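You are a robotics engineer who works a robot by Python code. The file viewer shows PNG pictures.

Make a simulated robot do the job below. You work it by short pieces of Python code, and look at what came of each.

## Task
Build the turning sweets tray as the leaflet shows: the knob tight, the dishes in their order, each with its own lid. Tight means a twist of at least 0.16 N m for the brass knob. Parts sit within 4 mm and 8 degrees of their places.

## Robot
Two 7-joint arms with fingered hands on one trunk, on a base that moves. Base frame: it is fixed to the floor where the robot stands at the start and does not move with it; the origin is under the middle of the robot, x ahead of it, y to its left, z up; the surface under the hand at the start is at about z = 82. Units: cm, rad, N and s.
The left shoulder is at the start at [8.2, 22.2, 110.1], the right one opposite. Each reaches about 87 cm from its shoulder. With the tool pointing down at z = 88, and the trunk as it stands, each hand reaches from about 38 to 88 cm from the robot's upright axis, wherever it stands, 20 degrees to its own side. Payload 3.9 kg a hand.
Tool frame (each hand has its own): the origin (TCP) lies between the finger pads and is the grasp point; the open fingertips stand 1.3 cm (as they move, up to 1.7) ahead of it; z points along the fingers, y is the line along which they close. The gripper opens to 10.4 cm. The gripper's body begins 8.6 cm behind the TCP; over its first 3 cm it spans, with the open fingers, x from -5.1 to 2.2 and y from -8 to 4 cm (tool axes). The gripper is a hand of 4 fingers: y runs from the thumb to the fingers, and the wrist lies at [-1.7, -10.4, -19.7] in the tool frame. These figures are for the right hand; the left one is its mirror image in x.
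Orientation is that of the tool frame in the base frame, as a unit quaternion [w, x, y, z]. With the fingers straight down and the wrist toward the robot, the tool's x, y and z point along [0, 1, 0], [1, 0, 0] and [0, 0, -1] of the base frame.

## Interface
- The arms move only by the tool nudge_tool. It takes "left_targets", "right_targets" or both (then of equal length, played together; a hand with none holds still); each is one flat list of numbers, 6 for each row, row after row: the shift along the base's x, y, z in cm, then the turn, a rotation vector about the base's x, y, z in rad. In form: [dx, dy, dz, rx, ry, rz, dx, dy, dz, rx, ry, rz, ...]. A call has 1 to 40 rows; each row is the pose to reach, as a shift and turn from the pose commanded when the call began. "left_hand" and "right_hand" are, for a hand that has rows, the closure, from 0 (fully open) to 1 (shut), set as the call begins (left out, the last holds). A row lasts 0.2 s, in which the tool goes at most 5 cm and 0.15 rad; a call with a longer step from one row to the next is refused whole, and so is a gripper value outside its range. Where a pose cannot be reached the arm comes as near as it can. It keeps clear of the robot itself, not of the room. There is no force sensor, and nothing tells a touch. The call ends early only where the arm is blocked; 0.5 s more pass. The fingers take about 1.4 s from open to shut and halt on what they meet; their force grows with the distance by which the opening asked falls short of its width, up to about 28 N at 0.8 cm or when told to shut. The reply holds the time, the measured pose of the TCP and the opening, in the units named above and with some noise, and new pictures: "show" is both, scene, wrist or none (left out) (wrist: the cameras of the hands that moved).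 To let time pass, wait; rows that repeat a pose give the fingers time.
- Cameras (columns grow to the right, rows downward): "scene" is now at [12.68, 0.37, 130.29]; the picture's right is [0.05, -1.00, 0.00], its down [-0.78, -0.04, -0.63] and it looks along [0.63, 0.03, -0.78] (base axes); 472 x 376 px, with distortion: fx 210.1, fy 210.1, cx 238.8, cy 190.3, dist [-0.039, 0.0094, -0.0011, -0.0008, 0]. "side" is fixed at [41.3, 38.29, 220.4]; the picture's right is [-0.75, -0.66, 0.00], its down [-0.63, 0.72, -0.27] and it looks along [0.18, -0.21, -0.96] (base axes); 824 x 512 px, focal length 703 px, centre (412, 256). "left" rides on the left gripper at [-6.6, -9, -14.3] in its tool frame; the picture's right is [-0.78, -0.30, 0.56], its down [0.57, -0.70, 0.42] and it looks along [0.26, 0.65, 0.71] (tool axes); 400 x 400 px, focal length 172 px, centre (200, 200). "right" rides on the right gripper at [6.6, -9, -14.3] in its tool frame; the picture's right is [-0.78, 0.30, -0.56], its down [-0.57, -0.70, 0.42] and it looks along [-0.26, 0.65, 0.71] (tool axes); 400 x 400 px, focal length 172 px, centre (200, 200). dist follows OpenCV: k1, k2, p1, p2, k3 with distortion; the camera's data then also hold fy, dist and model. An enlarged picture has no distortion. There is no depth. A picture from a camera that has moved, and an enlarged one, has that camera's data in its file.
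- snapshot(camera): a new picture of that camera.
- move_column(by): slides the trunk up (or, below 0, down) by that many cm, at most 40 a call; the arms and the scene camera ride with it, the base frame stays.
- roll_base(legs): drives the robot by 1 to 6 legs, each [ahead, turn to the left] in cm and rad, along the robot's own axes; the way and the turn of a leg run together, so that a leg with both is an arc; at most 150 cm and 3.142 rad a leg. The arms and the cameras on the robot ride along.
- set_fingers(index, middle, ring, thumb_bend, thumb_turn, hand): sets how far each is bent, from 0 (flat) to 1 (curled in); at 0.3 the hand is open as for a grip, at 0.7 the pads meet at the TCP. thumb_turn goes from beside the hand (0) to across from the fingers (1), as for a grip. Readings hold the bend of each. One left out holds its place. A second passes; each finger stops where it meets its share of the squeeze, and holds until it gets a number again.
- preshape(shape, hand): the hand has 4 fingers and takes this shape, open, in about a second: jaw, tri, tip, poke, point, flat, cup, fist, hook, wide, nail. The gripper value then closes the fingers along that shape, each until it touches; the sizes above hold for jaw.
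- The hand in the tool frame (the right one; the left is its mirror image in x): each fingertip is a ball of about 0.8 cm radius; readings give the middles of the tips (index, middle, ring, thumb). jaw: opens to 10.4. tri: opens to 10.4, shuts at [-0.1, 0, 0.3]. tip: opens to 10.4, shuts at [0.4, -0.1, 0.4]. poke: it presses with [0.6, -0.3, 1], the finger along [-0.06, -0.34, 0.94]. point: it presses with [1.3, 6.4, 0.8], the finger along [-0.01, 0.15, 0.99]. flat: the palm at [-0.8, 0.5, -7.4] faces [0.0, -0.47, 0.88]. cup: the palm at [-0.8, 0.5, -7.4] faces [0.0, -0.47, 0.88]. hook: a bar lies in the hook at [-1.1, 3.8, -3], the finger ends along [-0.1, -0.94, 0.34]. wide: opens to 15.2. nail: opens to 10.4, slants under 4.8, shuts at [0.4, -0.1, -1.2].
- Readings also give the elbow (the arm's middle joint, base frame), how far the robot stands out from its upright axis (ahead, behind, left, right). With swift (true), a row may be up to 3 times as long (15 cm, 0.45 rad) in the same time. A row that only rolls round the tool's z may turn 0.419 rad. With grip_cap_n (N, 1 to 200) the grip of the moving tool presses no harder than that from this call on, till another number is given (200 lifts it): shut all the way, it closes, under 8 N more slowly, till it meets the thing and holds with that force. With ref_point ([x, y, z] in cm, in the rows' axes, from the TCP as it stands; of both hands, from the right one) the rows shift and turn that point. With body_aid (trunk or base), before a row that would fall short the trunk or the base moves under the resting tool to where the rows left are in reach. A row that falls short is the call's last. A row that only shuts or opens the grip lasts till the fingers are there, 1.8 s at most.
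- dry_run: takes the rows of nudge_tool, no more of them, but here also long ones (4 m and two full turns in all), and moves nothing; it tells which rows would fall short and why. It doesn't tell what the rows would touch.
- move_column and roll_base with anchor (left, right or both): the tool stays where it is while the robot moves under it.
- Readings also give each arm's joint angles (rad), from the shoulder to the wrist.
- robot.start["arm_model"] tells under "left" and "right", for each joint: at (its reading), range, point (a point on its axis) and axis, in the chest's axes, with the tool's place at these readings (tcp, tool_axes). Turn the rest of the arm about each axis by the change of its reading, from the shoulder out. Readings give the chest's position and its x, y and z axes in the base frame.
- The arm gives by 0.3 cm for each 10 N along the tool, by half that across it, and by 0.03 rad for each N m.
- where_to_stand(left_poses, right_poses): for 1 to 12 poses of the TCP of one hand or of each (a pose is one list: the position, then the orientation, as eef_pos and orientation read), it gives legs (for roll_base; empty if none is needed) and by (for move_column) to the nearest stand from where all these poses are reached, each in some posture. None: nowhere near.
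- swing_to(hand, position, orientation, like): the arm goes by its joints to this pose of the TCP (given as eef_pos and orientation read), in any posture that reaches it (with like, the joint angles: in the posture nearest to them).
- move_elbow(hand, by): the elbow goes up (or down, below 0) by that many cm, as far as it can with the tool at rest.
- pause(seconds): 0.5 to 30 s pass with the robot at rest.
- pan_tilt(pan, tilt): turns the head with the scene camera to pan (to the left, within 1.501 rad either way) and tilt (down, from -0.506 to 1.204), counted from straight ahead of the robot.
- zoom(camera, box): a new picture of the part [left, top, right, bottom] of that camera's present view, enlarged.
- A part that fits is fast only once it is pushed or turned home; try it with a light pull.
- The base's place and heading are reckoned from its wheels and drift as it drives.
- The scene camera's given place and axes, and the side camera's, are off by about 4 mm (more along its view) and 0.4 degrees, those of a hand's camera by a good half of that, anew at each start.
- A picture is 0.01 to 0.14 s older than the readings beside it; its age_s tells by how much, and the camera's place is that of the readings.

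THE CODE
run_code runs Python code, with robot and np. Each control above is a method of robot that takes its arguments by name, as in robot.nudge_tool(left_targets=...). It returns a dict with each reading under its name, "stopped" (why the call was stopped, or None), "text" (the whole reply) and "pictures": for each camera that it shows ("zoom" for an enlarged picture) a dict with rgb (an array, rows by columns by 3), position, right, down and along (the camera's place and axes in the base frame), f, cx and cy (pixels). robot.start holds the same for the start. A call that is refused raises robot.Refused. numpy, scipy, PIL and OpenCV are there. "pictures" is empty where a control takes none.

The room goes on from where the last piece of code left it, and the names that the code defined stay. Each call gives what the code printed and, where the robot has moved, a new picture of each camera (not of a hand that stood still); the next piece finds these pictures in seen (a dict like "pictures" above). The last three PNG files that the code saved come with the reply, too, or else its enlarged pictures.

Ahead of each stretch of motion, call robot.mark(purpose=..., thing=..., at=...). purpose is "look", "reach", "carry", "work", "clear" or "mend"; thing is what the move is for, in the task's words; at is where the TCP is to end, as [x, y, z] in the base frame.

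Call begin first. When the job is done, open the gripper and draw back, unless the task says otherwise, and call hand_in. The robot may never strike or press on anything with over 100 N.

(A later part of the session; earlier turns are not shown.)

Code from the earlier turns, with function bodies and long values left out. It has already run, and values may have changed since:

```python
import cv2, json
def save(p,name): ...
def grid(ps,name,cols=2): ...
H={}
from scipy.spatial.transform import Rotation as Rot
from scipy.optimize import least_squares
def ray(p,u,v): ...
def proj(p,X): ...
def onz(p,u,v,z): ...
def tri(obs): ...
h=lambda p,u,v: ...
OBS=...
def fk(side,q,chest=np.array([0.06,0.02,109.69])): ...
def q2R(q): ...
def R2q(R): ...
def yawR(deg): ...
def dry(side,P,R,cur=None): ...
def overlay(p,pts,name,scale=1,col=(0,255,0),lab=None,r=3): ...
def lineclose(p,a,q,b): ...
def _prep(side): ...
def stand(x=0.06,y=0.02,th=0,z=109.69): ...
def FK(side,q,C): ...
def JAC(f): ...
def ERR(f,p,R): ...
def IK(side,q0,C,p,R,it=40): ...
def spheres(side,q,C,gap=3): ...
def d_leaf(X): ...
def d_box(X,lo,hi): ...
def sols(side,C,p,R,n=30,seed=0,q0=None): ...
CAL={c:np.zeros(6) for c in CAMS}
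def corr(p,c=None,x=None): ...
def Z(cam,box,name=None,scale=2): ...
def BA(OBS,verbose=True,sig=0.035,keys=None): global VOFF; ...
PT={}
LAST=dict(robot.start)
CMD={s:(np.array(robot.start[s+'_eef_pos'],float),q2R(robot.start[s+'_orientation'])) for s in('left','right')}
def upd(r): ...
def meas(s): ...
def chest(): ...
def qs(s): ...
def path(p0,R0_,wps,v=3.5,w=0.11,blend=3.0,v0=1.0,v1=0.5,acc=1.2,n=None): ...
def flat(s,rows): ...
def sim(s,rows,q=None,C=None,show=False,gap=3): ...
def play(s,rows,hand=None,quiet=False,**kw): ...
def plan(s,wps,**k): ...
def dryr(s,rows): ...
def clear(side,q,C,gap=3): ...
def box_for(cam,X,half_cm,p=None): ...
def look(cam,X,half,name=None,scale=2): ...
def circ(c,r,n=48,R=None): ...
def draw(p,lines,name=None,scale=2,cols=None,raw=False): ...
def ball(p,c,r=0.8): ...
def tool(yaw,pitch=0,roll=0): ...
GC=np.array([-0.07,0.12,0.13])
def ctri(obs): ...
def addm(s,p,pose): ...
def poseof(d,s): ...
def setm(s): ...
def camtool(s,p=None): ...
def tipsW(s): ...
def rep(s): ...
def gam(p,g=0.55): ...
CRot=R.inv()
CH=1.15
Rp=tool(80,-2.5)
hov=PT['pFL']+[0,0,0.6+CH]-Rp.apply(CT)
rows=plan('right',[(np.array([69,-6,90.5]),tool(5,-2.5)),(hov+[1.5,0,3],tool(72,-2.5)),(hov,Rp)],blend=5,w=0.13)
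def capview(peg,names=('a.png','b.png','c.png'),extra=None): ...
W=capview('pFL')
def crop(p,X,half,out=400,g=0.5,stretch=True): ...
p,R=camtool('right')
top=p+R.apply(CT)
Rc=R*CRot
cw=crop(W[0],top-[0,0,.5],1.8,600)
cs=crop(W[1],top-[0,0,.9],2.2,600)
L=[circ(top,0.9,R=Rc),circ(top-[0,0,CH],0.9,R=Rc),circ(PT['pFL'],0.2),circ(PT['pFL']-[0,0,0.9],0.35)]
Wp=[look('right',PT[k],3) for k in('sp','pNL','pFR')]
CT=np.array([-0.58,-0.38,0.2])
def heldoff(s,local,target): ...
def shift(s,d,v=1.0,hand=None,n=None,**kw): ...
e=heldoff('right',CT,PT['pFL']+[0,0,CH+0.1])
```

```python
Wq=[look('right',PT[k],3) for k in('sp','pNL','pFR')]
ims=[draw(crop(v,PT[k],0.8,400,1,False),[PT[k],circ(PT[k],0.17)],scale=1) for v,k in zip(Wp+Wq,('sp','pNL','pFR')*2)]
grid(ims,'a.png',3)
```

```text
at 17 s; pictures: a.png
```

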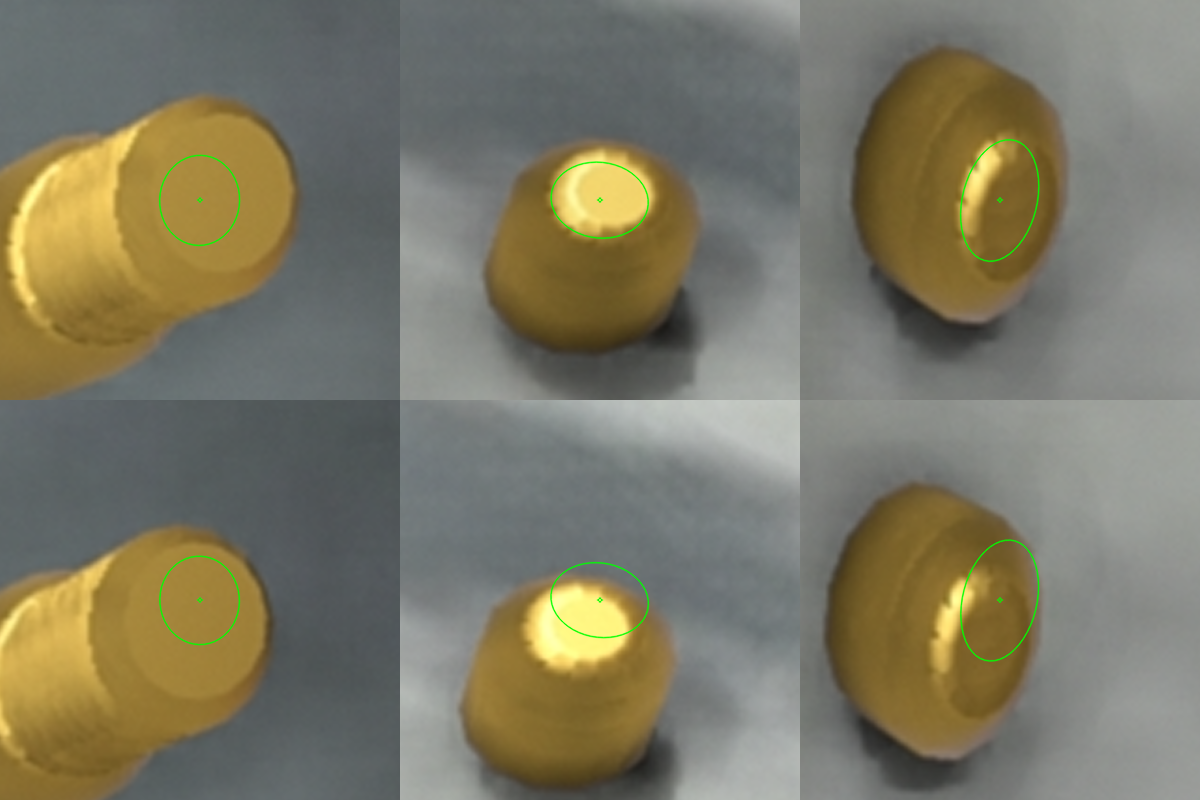

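```python
VS=[0.0012,0.07]
def addobs(name,v,X,uv,half=0.8,out=400):
    c=crop(v,X,half,out,1,False); OBS.setdefault(name,[]).append((c,uv[0],uv[1]))
for v,k,uv in zip(Wp+Wq,('sp','pNL','pFR')*2,[(227,192),(210,192),(215,210),(203,222),(183,222),(187,245)]): addobs(k,v,PT[k],uv)
BA(OBS,keys=['c2','c3','c4','sp','pFL','pFR','pNL','pNR'],sig=0.025)
def vkey(p): return (p['cam'],tuple(np.round(p['position'],3)),tuple(np.round(p['along'],4)))
def vistool(s,p):
    """tool pose from a hand picture whose view was fitted in BA"""
    qa=corr(p,x=VOFF[vkey(p)]); qb=corr(p); pt,Rt=camtool(s,p)
    Ma=np.array([qa['right'],qa['down'],qa['along']]).T; Mb=np.array([qb['right'],qb['down'],qb['along']]).T
    D=Rot.from_matrix(Ma@Mb.T); return qa['position']+D.apply(pt-qb['position']),D*Rt
for v in(Wp[0],Wq[0]):
    p,R=vistool('right',v); print(p,p+R.apply(CT)-PT['pFL']-[0,0,CH])
print(p-CMD['right'][0])
```

```text
pFL [ 53.88 -10.9   85.  ] +- [0.05 0.05 0.1 ] res [0.   0.01 0.01]
pFR [ 53.37 -21.26  85.06] +- [0.06 0.06 0.1 ] res [0.04 0.01 0.05 0.   0.01]
pNL [ 43.49 -10.41  85.  ] +- [0.06 0.06 0.1 ] res [0.02 0.02 0.02 0.01 0.01]
pNR [ 42.99 -20.79  85.05] +- [0.06 0.07 0.11] res [0.01 0.   0.  ]
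sp [ 48.45 -15.83  91.11] +- [0.05 0.05 0.1 ] res [0.01 0.02 0.01 0.01 0.01]
c2 [66.07  4.09 83.66] +- [0.05 0.05 0.09] res [0.02 0.01 0.   0.02 0.01 0.   0.02]
c3 [60.59  4.25 83.7 ] +- [0.05 0.05 0.09] res [0.04 0.02 0.02 0.01 0.03]
c4 [55.1   4.38 83.63] +- [0.06 0.05 0.1 ] res [0.01 0.01 0.01]
scene [-0.19  0.12  0.01] [ 0.05 -0.34 -0.03]
side [ 0.02 -0.18  0.06] [ 0.02  0.17 -0.32]
right [ 0.09 -0.07  0.11] [-0.21 -0.14  0.21]
left [-0.17  0.2  -0.18] [ 0.16 -0.11  0.05]
[ 53.08 -10.4   86.98] [-0.29  0.04  0.6 ]
[ 53.39 -10.48  86.32] [ 0.02 -0.05 -0.05]
[-0.27  0.01 -0.05]
at 17 s; pictures: none, as the robot has not moved
```

```python
robot.mark(purpose='work',thing='first black cap',at=[53.4,-10.45,85.6])
shift('right',[-0.02,0.04,-1.05],v=0.3)
v1=look('right',PT['pFL']+[0,0,.3],2); v2=look('scene',PT['pFL'],2)
def capcrops(vs,peg,name):
    L=[circ(PT[peg]+[0,0,-0.7],0.9),circ(PT[peg]+[0,0,-0.7+CH],0.9)]
    cs=[crop(v,PT[peg],2,500) for v in vs]; grid(cs+[draw(c,L,scale=1) for c in cs],name,len(vs))
capcrops([v1,v2],'pFL','a.png'); print(heldoff('right',CT,PT['pFL']+[0,0,CH]))
```

```text
right t 17.9 stop None pos [ 53.26 -10.43  85.76] err [-0.38  0.02  0.44] (read [-0.26 -0.04  0.36] ) rot [ 4. -4. -1.] w 0.57 
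   q [ 1.02  1.2  -1.01  1.97  1.81 -0.93 -0.55] elb [26.65, -44.89, 107.83] chest [-0.06, -0.01, 109.46] clr (13.0, 'table', 'cam')
   tips [[0.66, 0.42, 0.41], [-1.17, 1.02, 0.29], [-3.02, -0.53, -6.44], [0.01, -1.55, 0.29]] bend [0.71, 0.69, 1.0, 0.65, 1.0]
[-0.11  0.   -0.61]
at 18 s; pictures: scene, right, side, a.png
```

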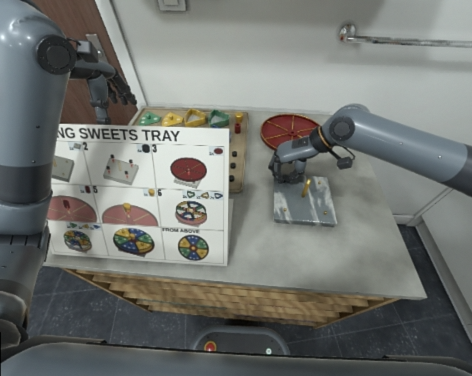

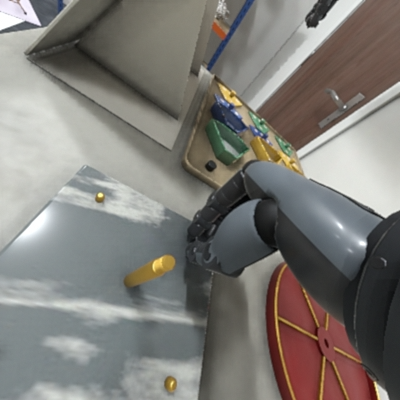

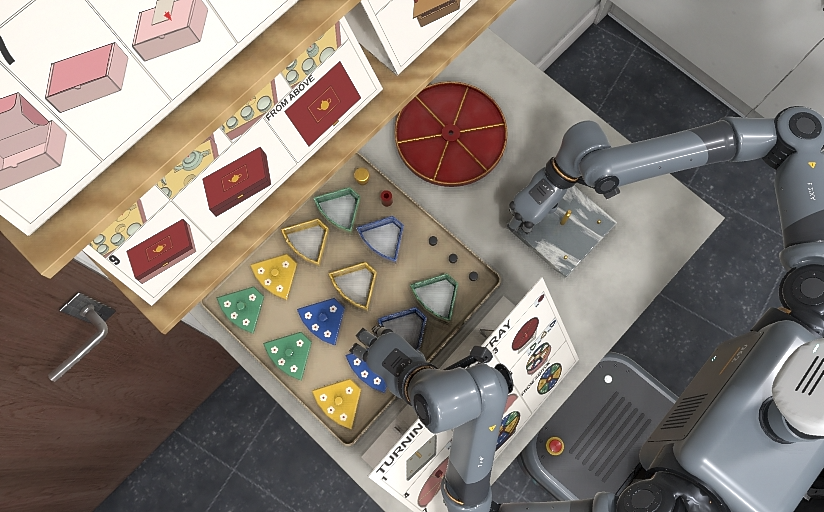

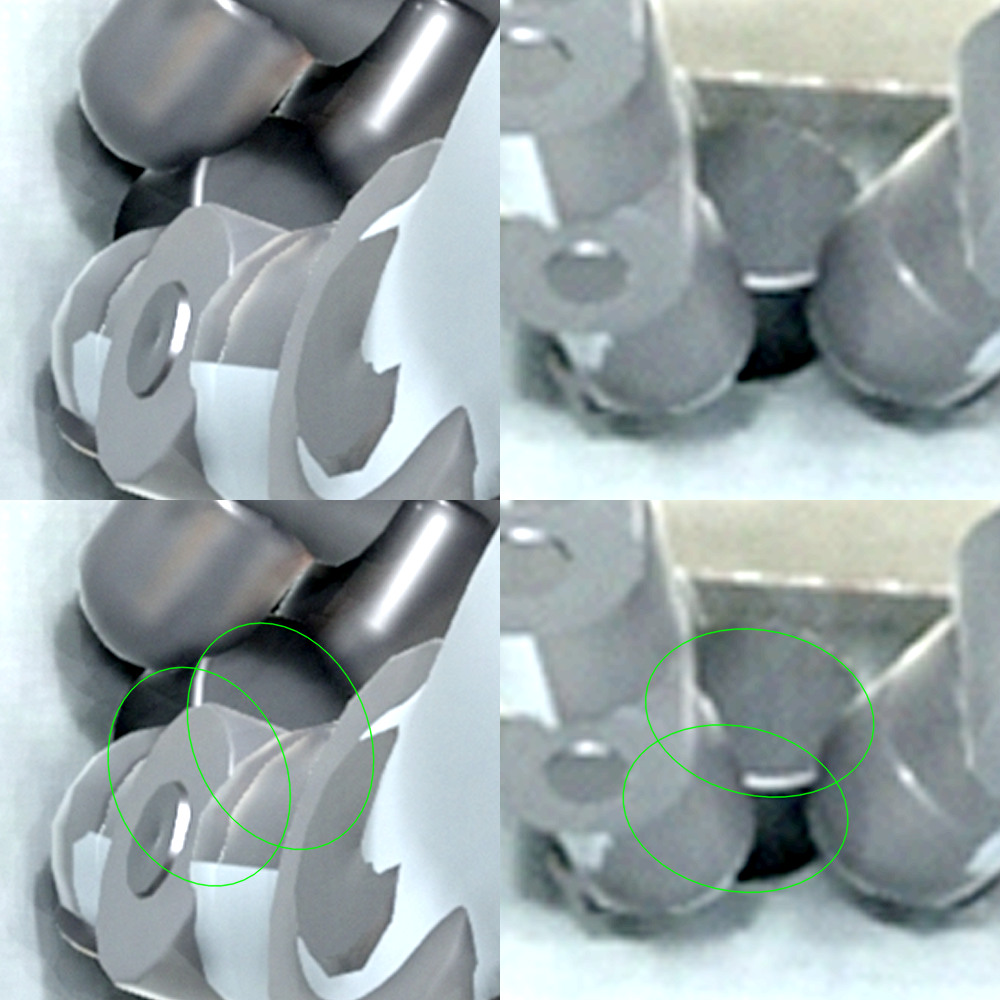

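```python
shift('right',[0,0,-0.35],v=0.25)
v3=look('scene',PT['pFL'],2)
r=shift('right',[0,0,0.85],v=0.5,grip_cap_n=3,hand=1.0)
r=shift('right',[0,0,0.6],v=0.3)
v4=look('scene',PT['pFL'],2); v5=look('right',PT['pFL']+[0,0,.3],2)
capcrops([v3,v4,v5],'pFL','a.png')
```

```text
right t 18.6 stop None pos [ 53.33 -10.47  85.72] err [-0.31 -0.02  0.75] (read [-0.12 -0.11  0.64] ) rot [ 3. -6. -1.] w 0.57 
   q [ 1.01  1.2  -1.01  1.97  1.81 -0.93 -0.55] elb [26.65, -44.89, 107.83] chest [-0.2, -0.08, 109.53] clr (13.0, 'table', 'cam')
   tips [[0.66, 0.42, 0.41], [-1.17, 1.02, 0.29], [-3.02, -0.53, -6.44], [0.01, -1.55, 0.29]] bend [0.71, 0.69, 1.0, 0.65, 1.0]
right t 19.4 stop None pos [ 53.4  -10.47  85.7 ] err [-0.24 -0.02 -0.12] (read [-0.08 -0.04 -0.02] ) rot [ 0.  3. -1.] w 0.58 
   q [ 1.02  1.2  -1.01  1.97  1.82 -0.94 -0.55] elb [26.6, -44.81, 108.17] chest [0.03, 0.09, 109.44] clr (13.2, 'table', 'cam')
   tips [[0.8, 0.53, 0.4], [-1.17, 1.02, 0.29], [-3.02, -0.53, -6.44], [0.0, -1.73, 0.29]] bend [0.7, 0.69, 1.0, 0.64, 1.0]
right t 20.5 stop None pos [ 53.47 -10.39  86.6 ] err [-0.18  0.06  0.18] (read [-0.14  0.01  0.11] ) rot [3. 2. 0.] w 0.41 
   q [ 1.02  1.2  -1.    1.97  1.82 -0.95 -0.55] elb [26.61, -44.84, 108.29] chest [0.01, 0.12, 109.46] clr (13.9, 'table', 'cam')
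   tips [[0.72, 0.34, 0.3], [-1.14, 0.79, 0.36], [-2.98, -0.59, -6.02], [0.02, -1.25, 0.15]] bend [0.71, 0.7, 0.99, 0.66, 1.0]
at 20 s; pictures: scene, right, side, a.png
```

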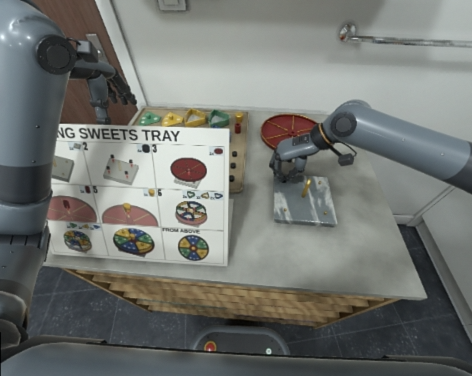

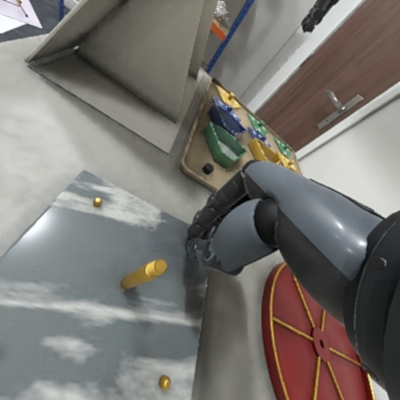

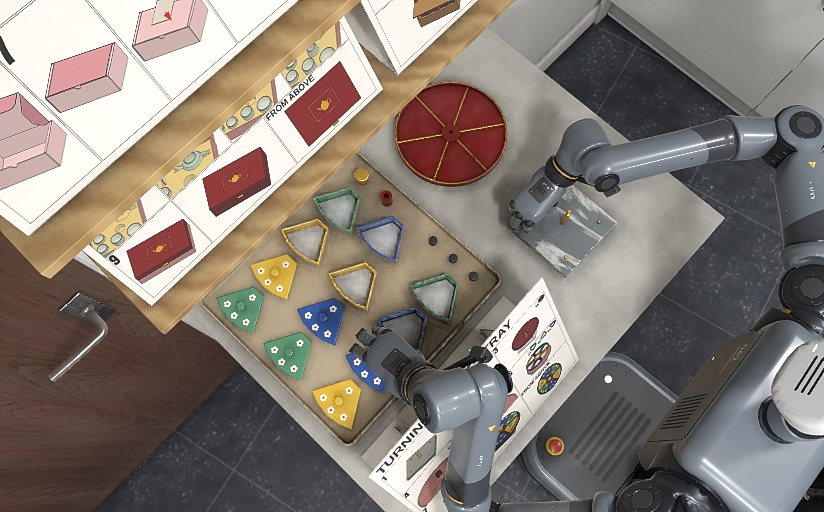

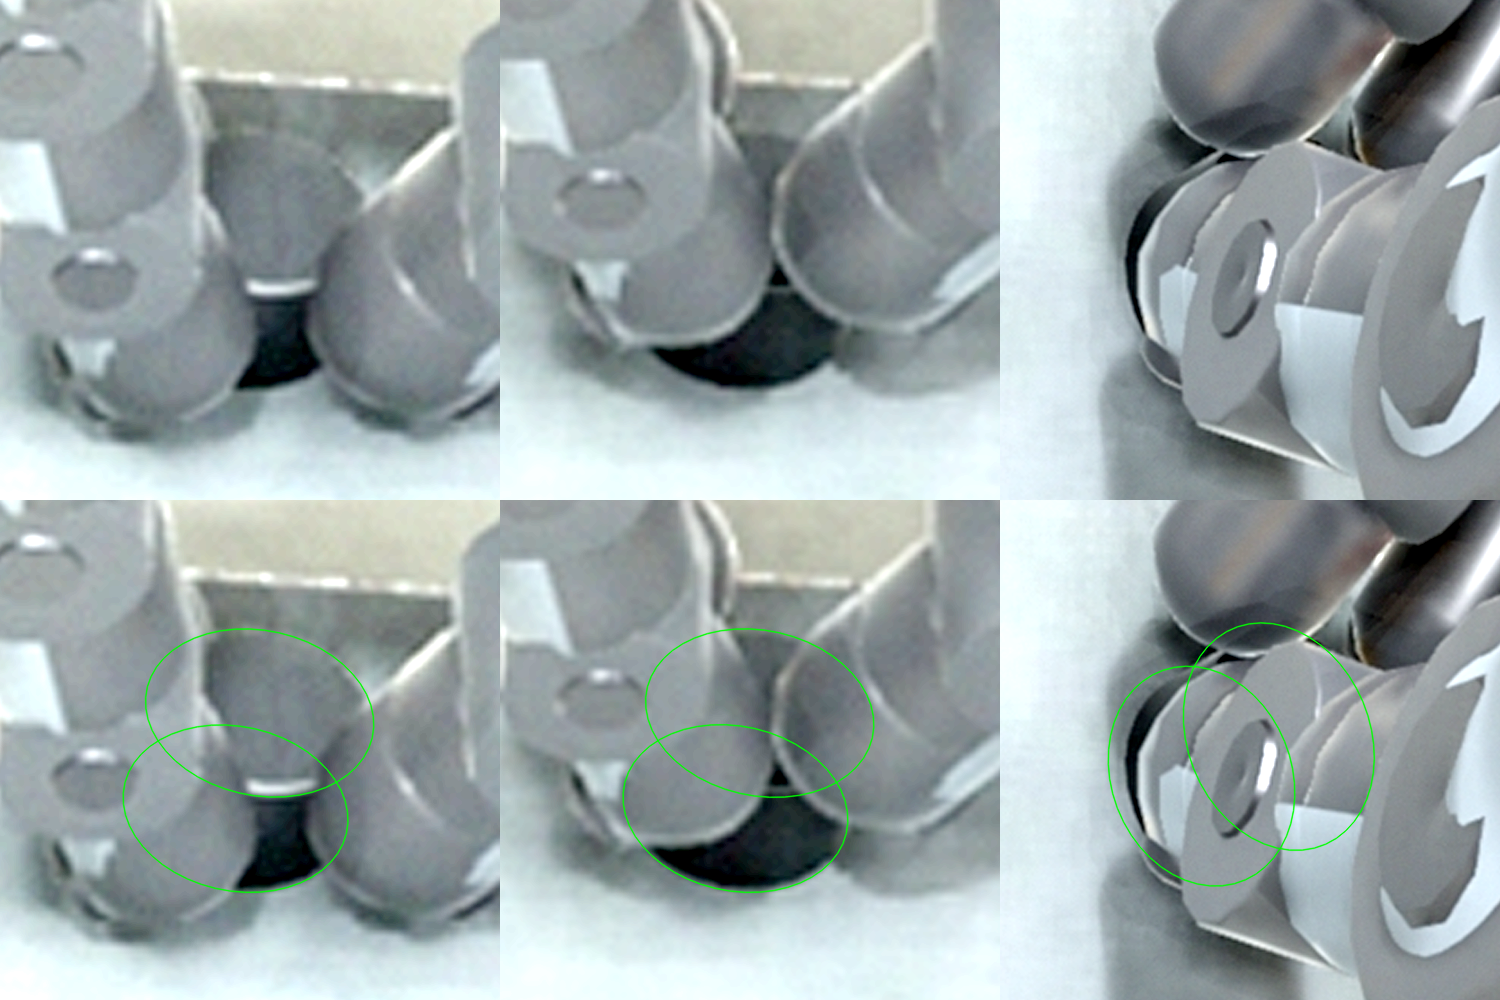

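```python
robot.mark(purpose='reach',thing='second black cap',at=[66.0,4.0,83.8])
Rg=tool(70,-2.5); OFFP=np.array([-0.15,0,0.05])
tgt=PT['c2']-Rg.apply(GC)-OFFP
p0=CMD['right'][0]
rows=plan('right',[(p0+[0.3,0.3,3.5],CMD['right'][1]),(tgt+[0,0,5.5],Rg),(tgt+[0,0,3.2],Rg)],blend=2.5); print(len(rows),sim('right',rows+[(tgt,Rg)]))
play('right',rows,hand=0.66,grip_cap_n=12)
def pickview(k):
    v=look('right',PT[k]+[0,0,1],6); T=tipsW('right')
    draw(v,[circ(PT[k]-[0,0,dz],0.9) for dz in(0,1.15)]+[ball(v,t) for t in T[[0,1,3]]],'a.png'); return v
V5=pickview('c2')
v6=look('scene',PT['pFL'],2); v7=look('side',PT['pFL'],2); capcrops([v6,v7],'pFL','b.png')
```

```text
11 (array([ 1.27,  0.59, -1.16,  1.31,  1.61, -0.9 , -0.37]), (11.2, 'table', 'cam', 11), np.float64(0.01), array([ 36.49, -29.36, 105.49]))
right t 23.2 stop None pos [65.93  3.98 86.85] err [-0.19 -0.02 -0.08] (read [-0.06 -0.15 -0.26] ) rot [ 2.  3. -0.] w 3.25 
   q [ 1.3   0.62 -1.13  1.34  1.63 -0.94 -0.34] elb [36.62, -29.8, 106.55] chest [-0.05, 0.11, 109.47] clr (11.4, 'leaf', 'wrist')
   tips [[0.89, 2.53, 0.43], [-1.1, 2.53, 0.35], [-2.96, -0.68, -5.4], [0.04, -2.58, 0.29]] bend [0.57, 0.57, 0.95, 0.58, 1.0]
at 23 s; pictures: scene, right, side, a.png, b.png
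```

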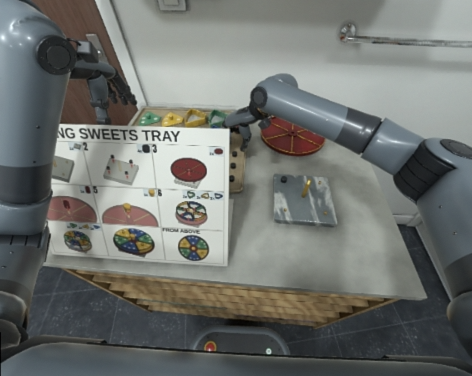

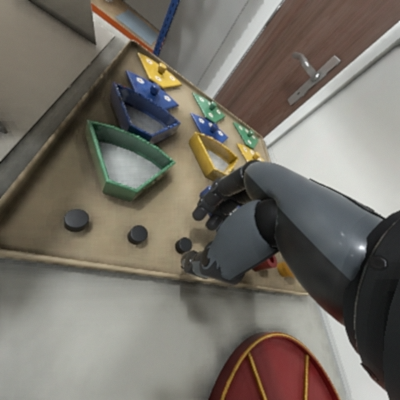

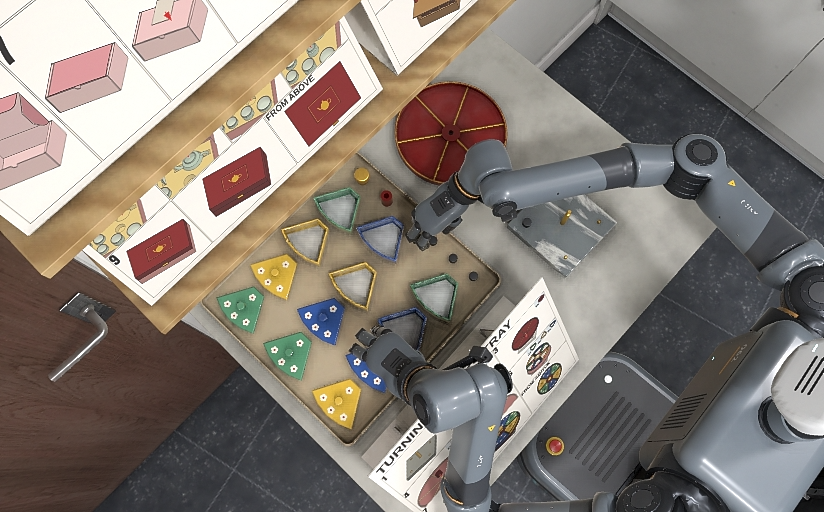

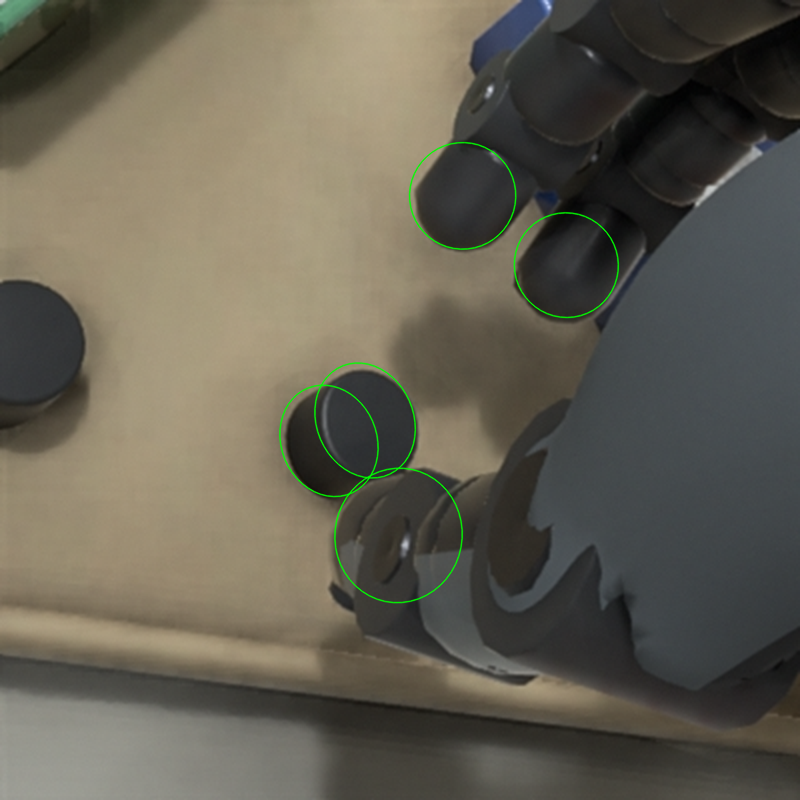

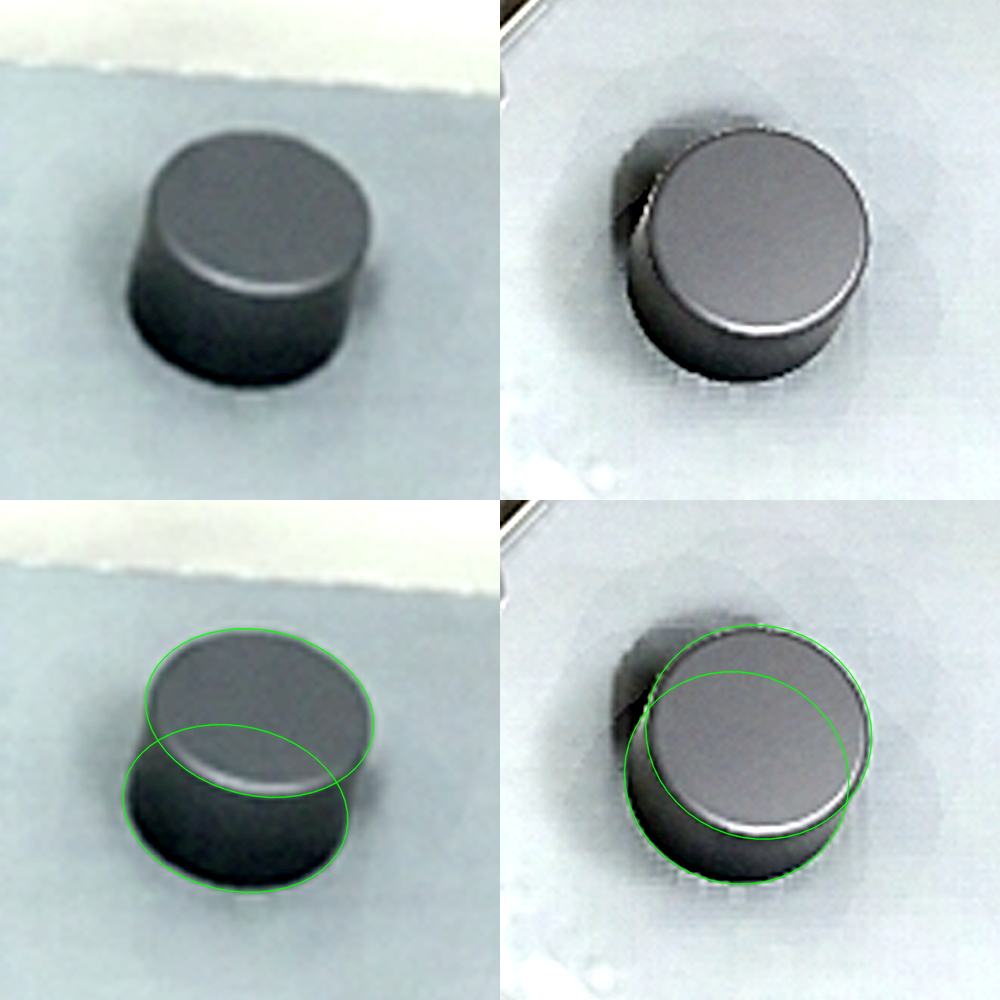

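```python
def nodes_peg(X):
    return np.vstack([circ(X,0.16,16),circ(X-[0,0,0.25],0.3,16),circ(X-[0,0,0.7],0.3,16)])
def nodes_sp(X):
    return np.vstack([circ(X,0.3,16),circ(X-[0,0,0.12],0.39,16),circ(X-[0,0,1.1],0.45,16),circ(X-[0,0,6.8],0.45,16)])
def goldmask(rgb):
    x=rgb.astype(float); return ((x[...,0]-x[...,2])/(x[...,0]+12)>0.38)&(x[...,1]>0.5*x[...,0])
def pegoff(cam,k,v=None):
    """pixel offset of a bare peg from its model; returns picture and observed place of its top"""
    v=v or look(cam,PT[k],2.5); c=crop(v,PT[k]-[0,0,.3],1.0,200,1,False); q=corr(c)
    m=goldmask(c['rgb']).astype(np.uint8); cs,_=cv2.findContours(m,cv2.RETR_EXTERNAL,cv2.CHAIN_APPROX_NONE)
    if not cs: return None
    big=cv2.convexHull(max(cs,key=cv2.contourArea)); M=cv2.moments(big)
    mh=cv2.convexHull(proj(q,nodes_peg(PT[k])).astype(np.float32)); N=cv2.moments(mh)
    if M['m00']<1: return None
    d=np.array([M['m10']/M['m00']+.5-N['m10']/N['m00'],M['m01']/M['m00']+.5-N['m01']/N['m00']])
    return c,proj(q,PT[k])+d,d/100,M['m00']/N['m00']
for v,k in zip(Wp+Wq,('sp','pNL','pFR')*2):
    if k!='sp': o=pegoff('right',k,v); print(k,o[2],o[3])
grid([draw(crop(v,PT[k]-[0,0,dz],hf,400,1,False),[circ(PT[k]-[0,0,z],r) for z,r in zr],scale=1) for v,k,dz,hf,zr in((Wp[1],'pNL',.3,1,[(0,.16),(.25,.3),(.7,.3)]),(Wp[0],'sp',3.4,3,[(0,.3),(.12,.39),(1.1,.45),(6.8,.45)]),(H['base'],'sp',3.4,4,[(0,.3),(.12,.39),(1.1,.45),(6.8,.45)]))],'a.png',3)
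shift('right',[0.05,-0.03,-3.15],v=1.2)
play('right',[CMD['right']],hand=1.0,grip_cap_n=12)
def gripcentre(s='right'):
    t=np.array(LAST[s+'_fingertips'])[[0,1,3],:2]; A=2*(t[1:]-t[0]); b=(t[1:]**2).sum(1)-(t[0]**2).sum(); c=np.linalg.solve(A,b); return c,np.linalg.norm(t[0]-c)
print(gripcentre())
p,R=camtool('right'); v=look('right',p+R.apply(CT),2); cw=crop(v,p+R.apply(CT)-[0,0,.5],1.8,600)
top=p+R.apply(CT); grid([cw,draw(cw,[circ(top,.9),circ(top-[0,0,CH],.9)],scale=1)],'b.png')
```

```text
pNL [ 0.05 -0.03] 1.2558014648198303
pFR [ 0.03 -0.03] 1.2540548298053924
pNL [-0.05  0.11] 1.2603467748539166
pFR [-0.08  0.11] 1.261899436320076
right t 24.5 stop None pos [65.94  4.19 83.98] err [-0.23  0.22  0.2 ] (read [0.05 0.1  0.12] ) rot [-1.  2.  3.] w 3.38 
   q [ 1.26  0.59 -1.15  1.31  1.6  -0.91 -0.37] elb [36.5, -29.22, 105.68] chest [0.05, -0.03, 109.49] clr (11.4, 'table', 'cam')
   tips [[0.89, 2.53, 0.43], [-1.1, 2.53, 0.35], [-2.96, -0.68, -5.4], [0.12, -2.35, 0.33]] bend [0.57, 0.57, 0.95, 0.58, 1.0]
right t 26.6 stop None pos [65.88  3.88 83.94] err [-0.29 -0.09  0.15] (read [-0.14 -0.22 -0.07] ) rot [-0.  3.  0.] w 1.02 
   q [ 1.26  0.59 -1.15  1.31  1.61 -0.91 -0.37] elb [36.61, -29.54, 105.21] chest [0.06, -0.06, 109.49] clr (11.2, 'table', 'cam')
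   tips [[0.72, 1.31, 0.31], [-1.09, 0.86, 0.24], [-3.02, -0.71, -5.97], [0.05, -1.48, 0.17]] bend [0.67, 0.7, 0.99, 0.64, 1.0]
(array([ 0.09, -0.01]), np.float64(1.4667803120010747))
at 27 s; pictures: scene, right, side, a.png, b.png
```

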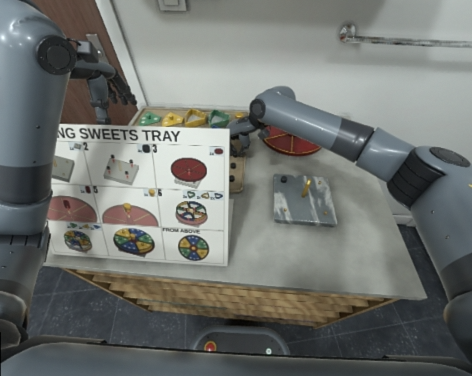

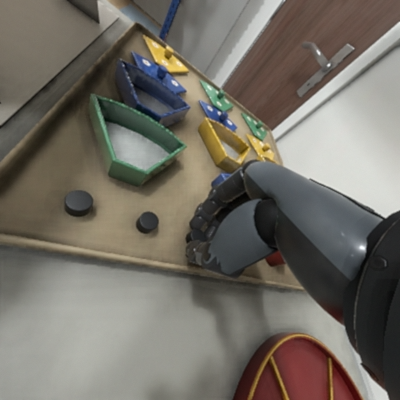

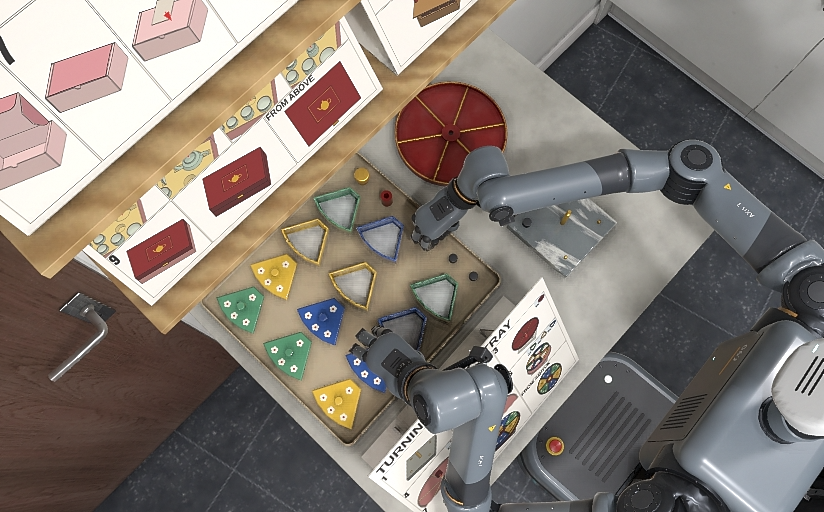

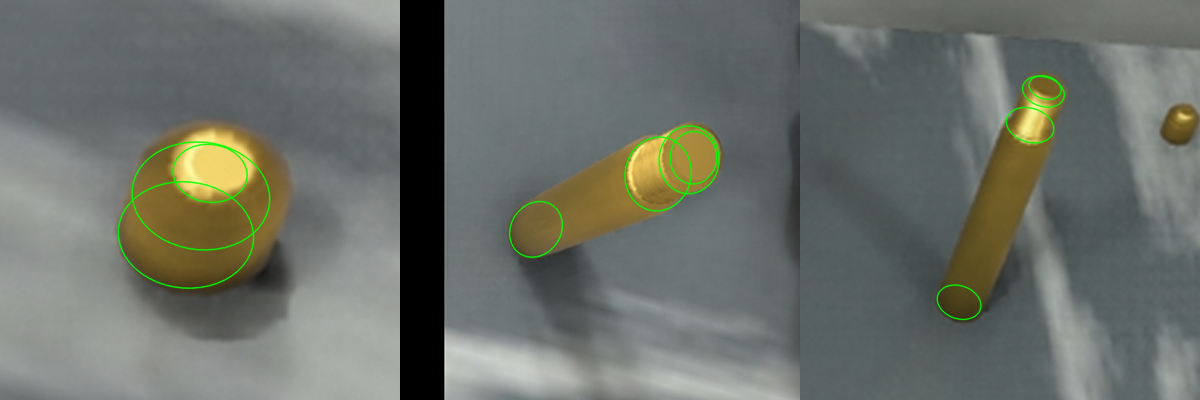

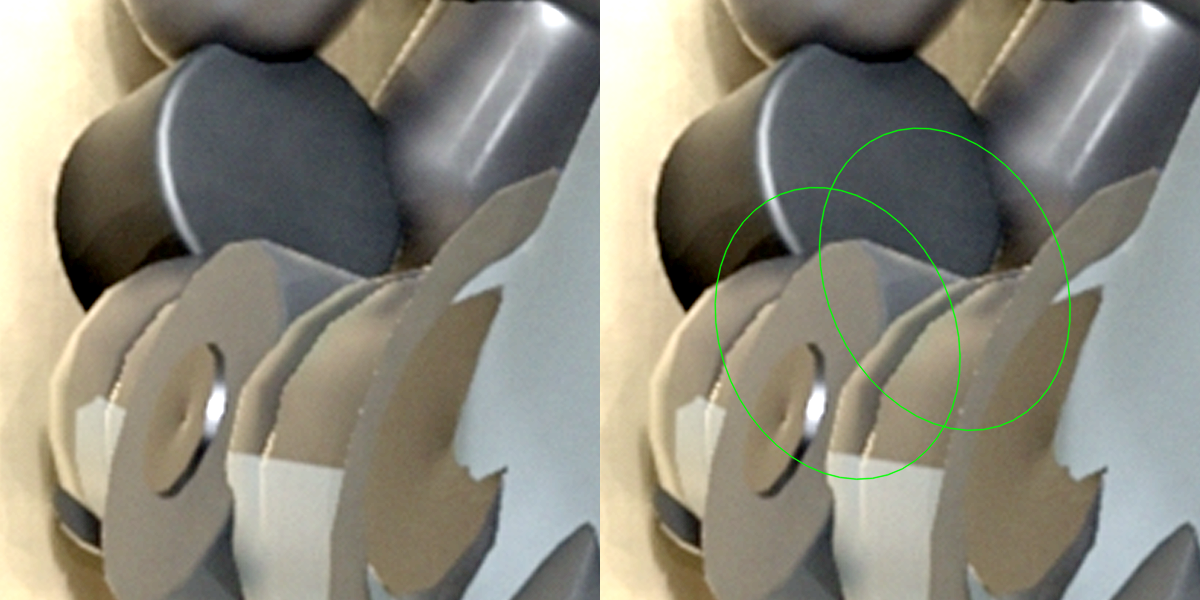

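```python
def nodes_peg(X):
    return np.vstack([circ(X,0.17,16),circ(X-[0,0,0.22],0.335,16),circ(X-[0,0,0.7],0.335,16)])
def fitcirc(obs,X0,R=None,free=(0,1),prior=0.3):
    """obs: list of (picture, dz, radius, [uv...]); fits the centre of coaxial circles"""
    def res(x):
        X=np.array(X0,float); X[list(free)]+=x; e=[]
        for p,dz,r,uvs in obs:
            q=corr(p); ax=np.array([0,0,1.]) if R is None else R.apply([0,0,1.]); c=X+dz*ax
            for uv in uvs:
                o,d=ray(q,*uv); Y=o+d*((c-o)@ax)/(d@ax); e.append((np.linalg.norm(Y-c)-r)/0.03)
        return np.r_[e,x/prior]
    s=least_squares(res,np.zeros(len(free))); X=np.array(X0,float); X[list(free)]+=s.x
    return X,np.round(s.fun[:-len(free)]*0.03,2)
X,e=fitcirc([(cw,-0.03,0.89,[(340,78),(380,130),(402,220),(390,268),(155,150),(168,85),(192,250)]),(cw,-CH+0.03,0.89,[(57,200),(70,140),(88,310)])],top)
CT=R.inv().apply(X-p); CT[2]=0.2; print(R.inv().apply(X-p),e)
OFFB=np.array([-0.25,0.02,0.0])
def carry_cap(peg,yaw,via):
    global Rp
    Rp=tool(yaw,-2.5); hov=PT[peg]+[0,0,0.5+CH]-Rp.apply(CT)-OFFB; p0,R0_=CMD['right']
    wps=[(p0+[0,0,3.5],R0_)]+[(np.array(x,float),Rot.concatenate([R0_,Rp]).mean([1-t,t])) for x,t in via]+[(hov+[0,0,3],Rp),(hov,Rp)]
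    rows=plan('right',wps,blend=2.5,v0=0.6); s=sim('right',rows); print(len(rows),s); assert s[1][0]>2.5 and s[2]<0.1
    play('right',rows)
def hoverview(peg,others):
    for k in others:
        o=pegoff('right',k)
        if o: print(k,o[2],round(o[3],2))
        if o and 0.85<o[3]<1.2: OBS[k].append((o[0],*o[1]))
    p,R=camtool('right'); top=p+R.apply(CT); Rc=R*CRot
    v=look('right',top,2); vs=look('scene',top,2); vp=look('right',PT['sp'],3)
    cw=crop(v,top-[0,0,.5],1.8,500); cs=crop(vs,top-[0,0,.9],2.2,500); cp=crop(vp,PT['sp'],0.8,500,1,False)
    L=[circ(top,0.9,R=Rc),circ(top-[0,0,CH],0.9,R=Rc),circ(PT[peg],0.17),circ(PT[peg]-[0,0,0.7],0.335)]
    grid([cw,cs,cp,draw(cw,L,scale=1),draw(cs,L,scale=1),draw(cp,[PT['sp'],circ(PT['sp'],.3)],scale=1)],'a.png',3)
    print('by reading',top-[0,0,CH]-PT[peg]); return cw,cs,cp
robot.mark(purpose='carry',thing='second black cap',at=[53.4,-21.3,85.7])
carry_cap('pFR',80,[([59,-14,90],0.6)])
cw,cs,cp=hoverview('pFR',['pNL','pNR']); print(gripcentre())
```

```text
[ 0.03 -0.04  0.22] [-0.04 -0.02  0.   -0.01 -0.02 -0.   -0.05 -0.    0.03  0.  ]
14 (array([ 0.89,  1.39, -0.86,  1.9 ,  2.04, -1.05, -0.84]), (11.7, 'leaf', 'wrist', 1), np.float64(0.02), array([ 21.84, -48.03, 109.7 ]))
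right t 29.8 stop None pos [ 53.34 -21.21  86.8 ] err [-0.31  0.05 -0.11] (read [-0.32 -0.01 -0.14] ) rot [-2.  1.  1.] w 0.99 
   q [ 0.86  1.38 -0.84  1.9   2.02 -1.05 -0.84] elb [21.74, -48.08, 109.73] chest [0.05, 0.03, 110.28] clr (14.4, 'table', 'cam')
   tips [[0.72, 1.31, 0.31], [-1.09, 0.86, 0.24], [-3.03, -0.35, -6.49], [0.0, -1.57, 0.32]] bend [0.66, 0.7, 1.0, 0.65, 1.0]
pNL [0.11 0.1 ] 1.06
pNR [0.12 0.08] 1.0
by reading [-0.06  0.03  0.39]
(array([ 0.1 , -0.07]), np.float64(1.508140896635704))
at 30 s; pictures: scene, right, side, a.png
```

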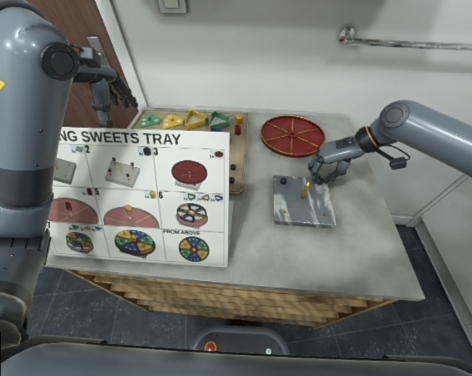

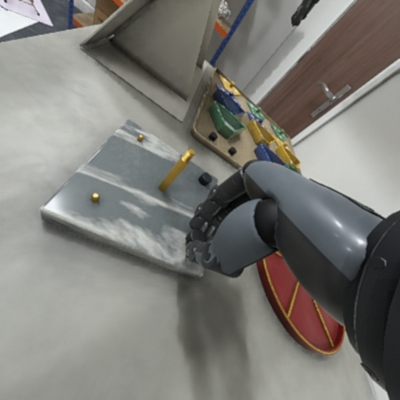

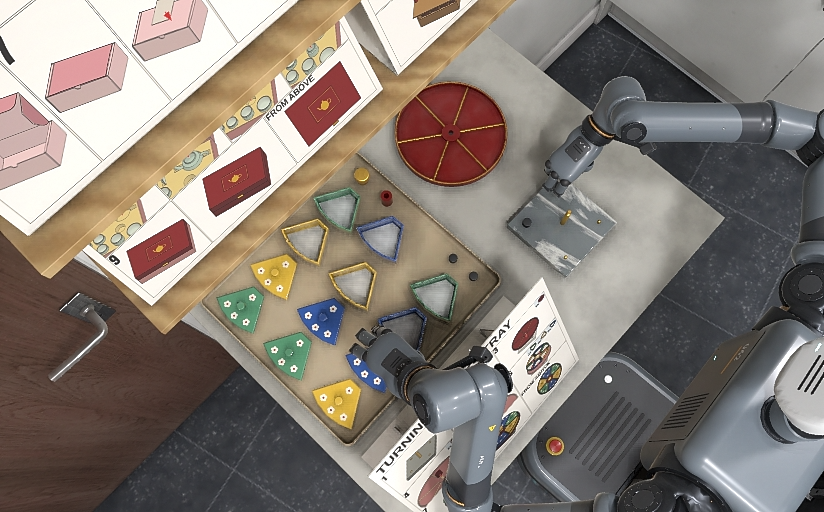

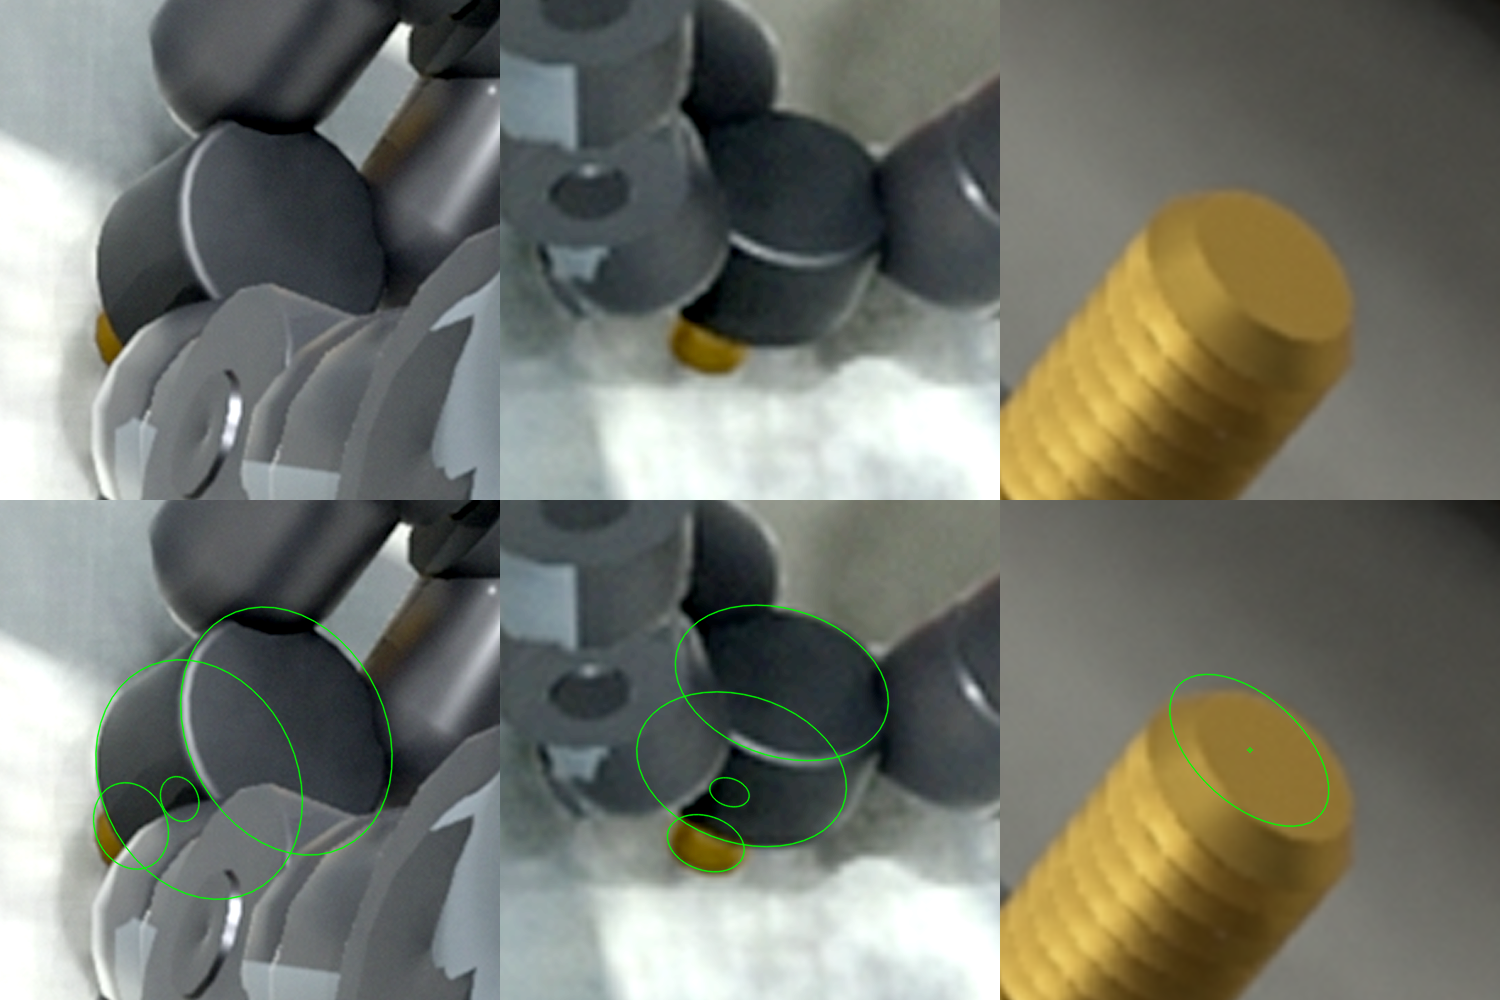

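```python
def addpix(k,c,uv): OBS.setdefault(k,[]).append((c,uv[0],uv[1]))
def quickpose(s,obs):
    """hand pose from landmarks: obs=[(picture,u,v,X)], all from one hand pose"""
    p0=obs[0][0]
    def res(x):
        e=[]
        for p,u,v,X in obs:
            q=corr(p,x=CAL[s]+x); z=(X-q['position'])@q['along']; e+=list((proj(q,X)-[u,v])*z/p['f']/0.025)
        return np.r_[e,x[:3]/0.0015,x[3:]/0.08]
    x=least_squares(res,np.zeros(6),x_scale=[.001]*3+[.1]*3).x; VOFF[vkey(p0)]=CAL[s]+x
    return vistool(s,p0)
def cur_obs(s,keys):
    v=robot.snapshot(camera=s)['pictures'][s]; v['cam']=s
    return [(p,u,w,PT[k]) for k in keys for p,u,w in OBS[k] if vkey(p)==vkey(v)]
addpix('sp',cp,(274,267))
p,R=quickpose('right',cur_obs('right',['sp','pNL','pNR'])); e=p+R.apply(CT)-PT['pFR']-[0,0,CH]; print(e,p-CMD['right'][0])
```

```text
[-0.18  0.04  0.4 ] [-0.42  0.06 -0.1 ]
at 30 s; pictures: none, as the robot has not moved
```

```python
def press_cap(peg,e,depth=1.2):
    p0,R0_=CMD['right']; c=p0-[e[0],e[1],0]
    robot.mark(purpose='work',thing='black cap',at=list(map(float,c-[0,0,e[2]+0.7])))
    rows=[(c-[0,0,max(e[2]-0.2,0)],R0_)]+[(c-[0,0,e[2]+d],R0_) for d in np.linspace(0.05,depth,5)]
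    play('right',rows)
    v1=look('right',PT[peg]+[0,0,.3],2); v2=look('scene',PT[peg],2); capcrops([v1,v2],peg,'a.png'); print(heldoff('right',CT,PT[peg]+[0,0,CH]))
press_cap('pFR',np.array([-0.16,0.04,0.4]))
```

```text
right t 31.5 stop None pos [ 53.62 -21.19  85.62] err [-0.2   0.1   0.31] (read [-0.1  -0.15  0.24] ) rot [-4. -1.  0.] w 0.95 
   q [ 0.84  1.36 -0.85  1.88  2.   -1.03 -0.86] elb [21.82, -47.89, 108.95] chest [0.01, 0.1, 110.26] clr (13.1, 'table', 'cam')
   tips [[0.72, 1.31, 0.31], [-1.15, 0.74, 0.44], [-3.03, -0.35, -6.49], [0.0, -1.57, 0.32]] bend [0.67, 0.7, 1.0, 0.65, 1.0]
[ 0.21  0.04 -0.79]
at 31 s; pictures: scene, right, side, a.png
```

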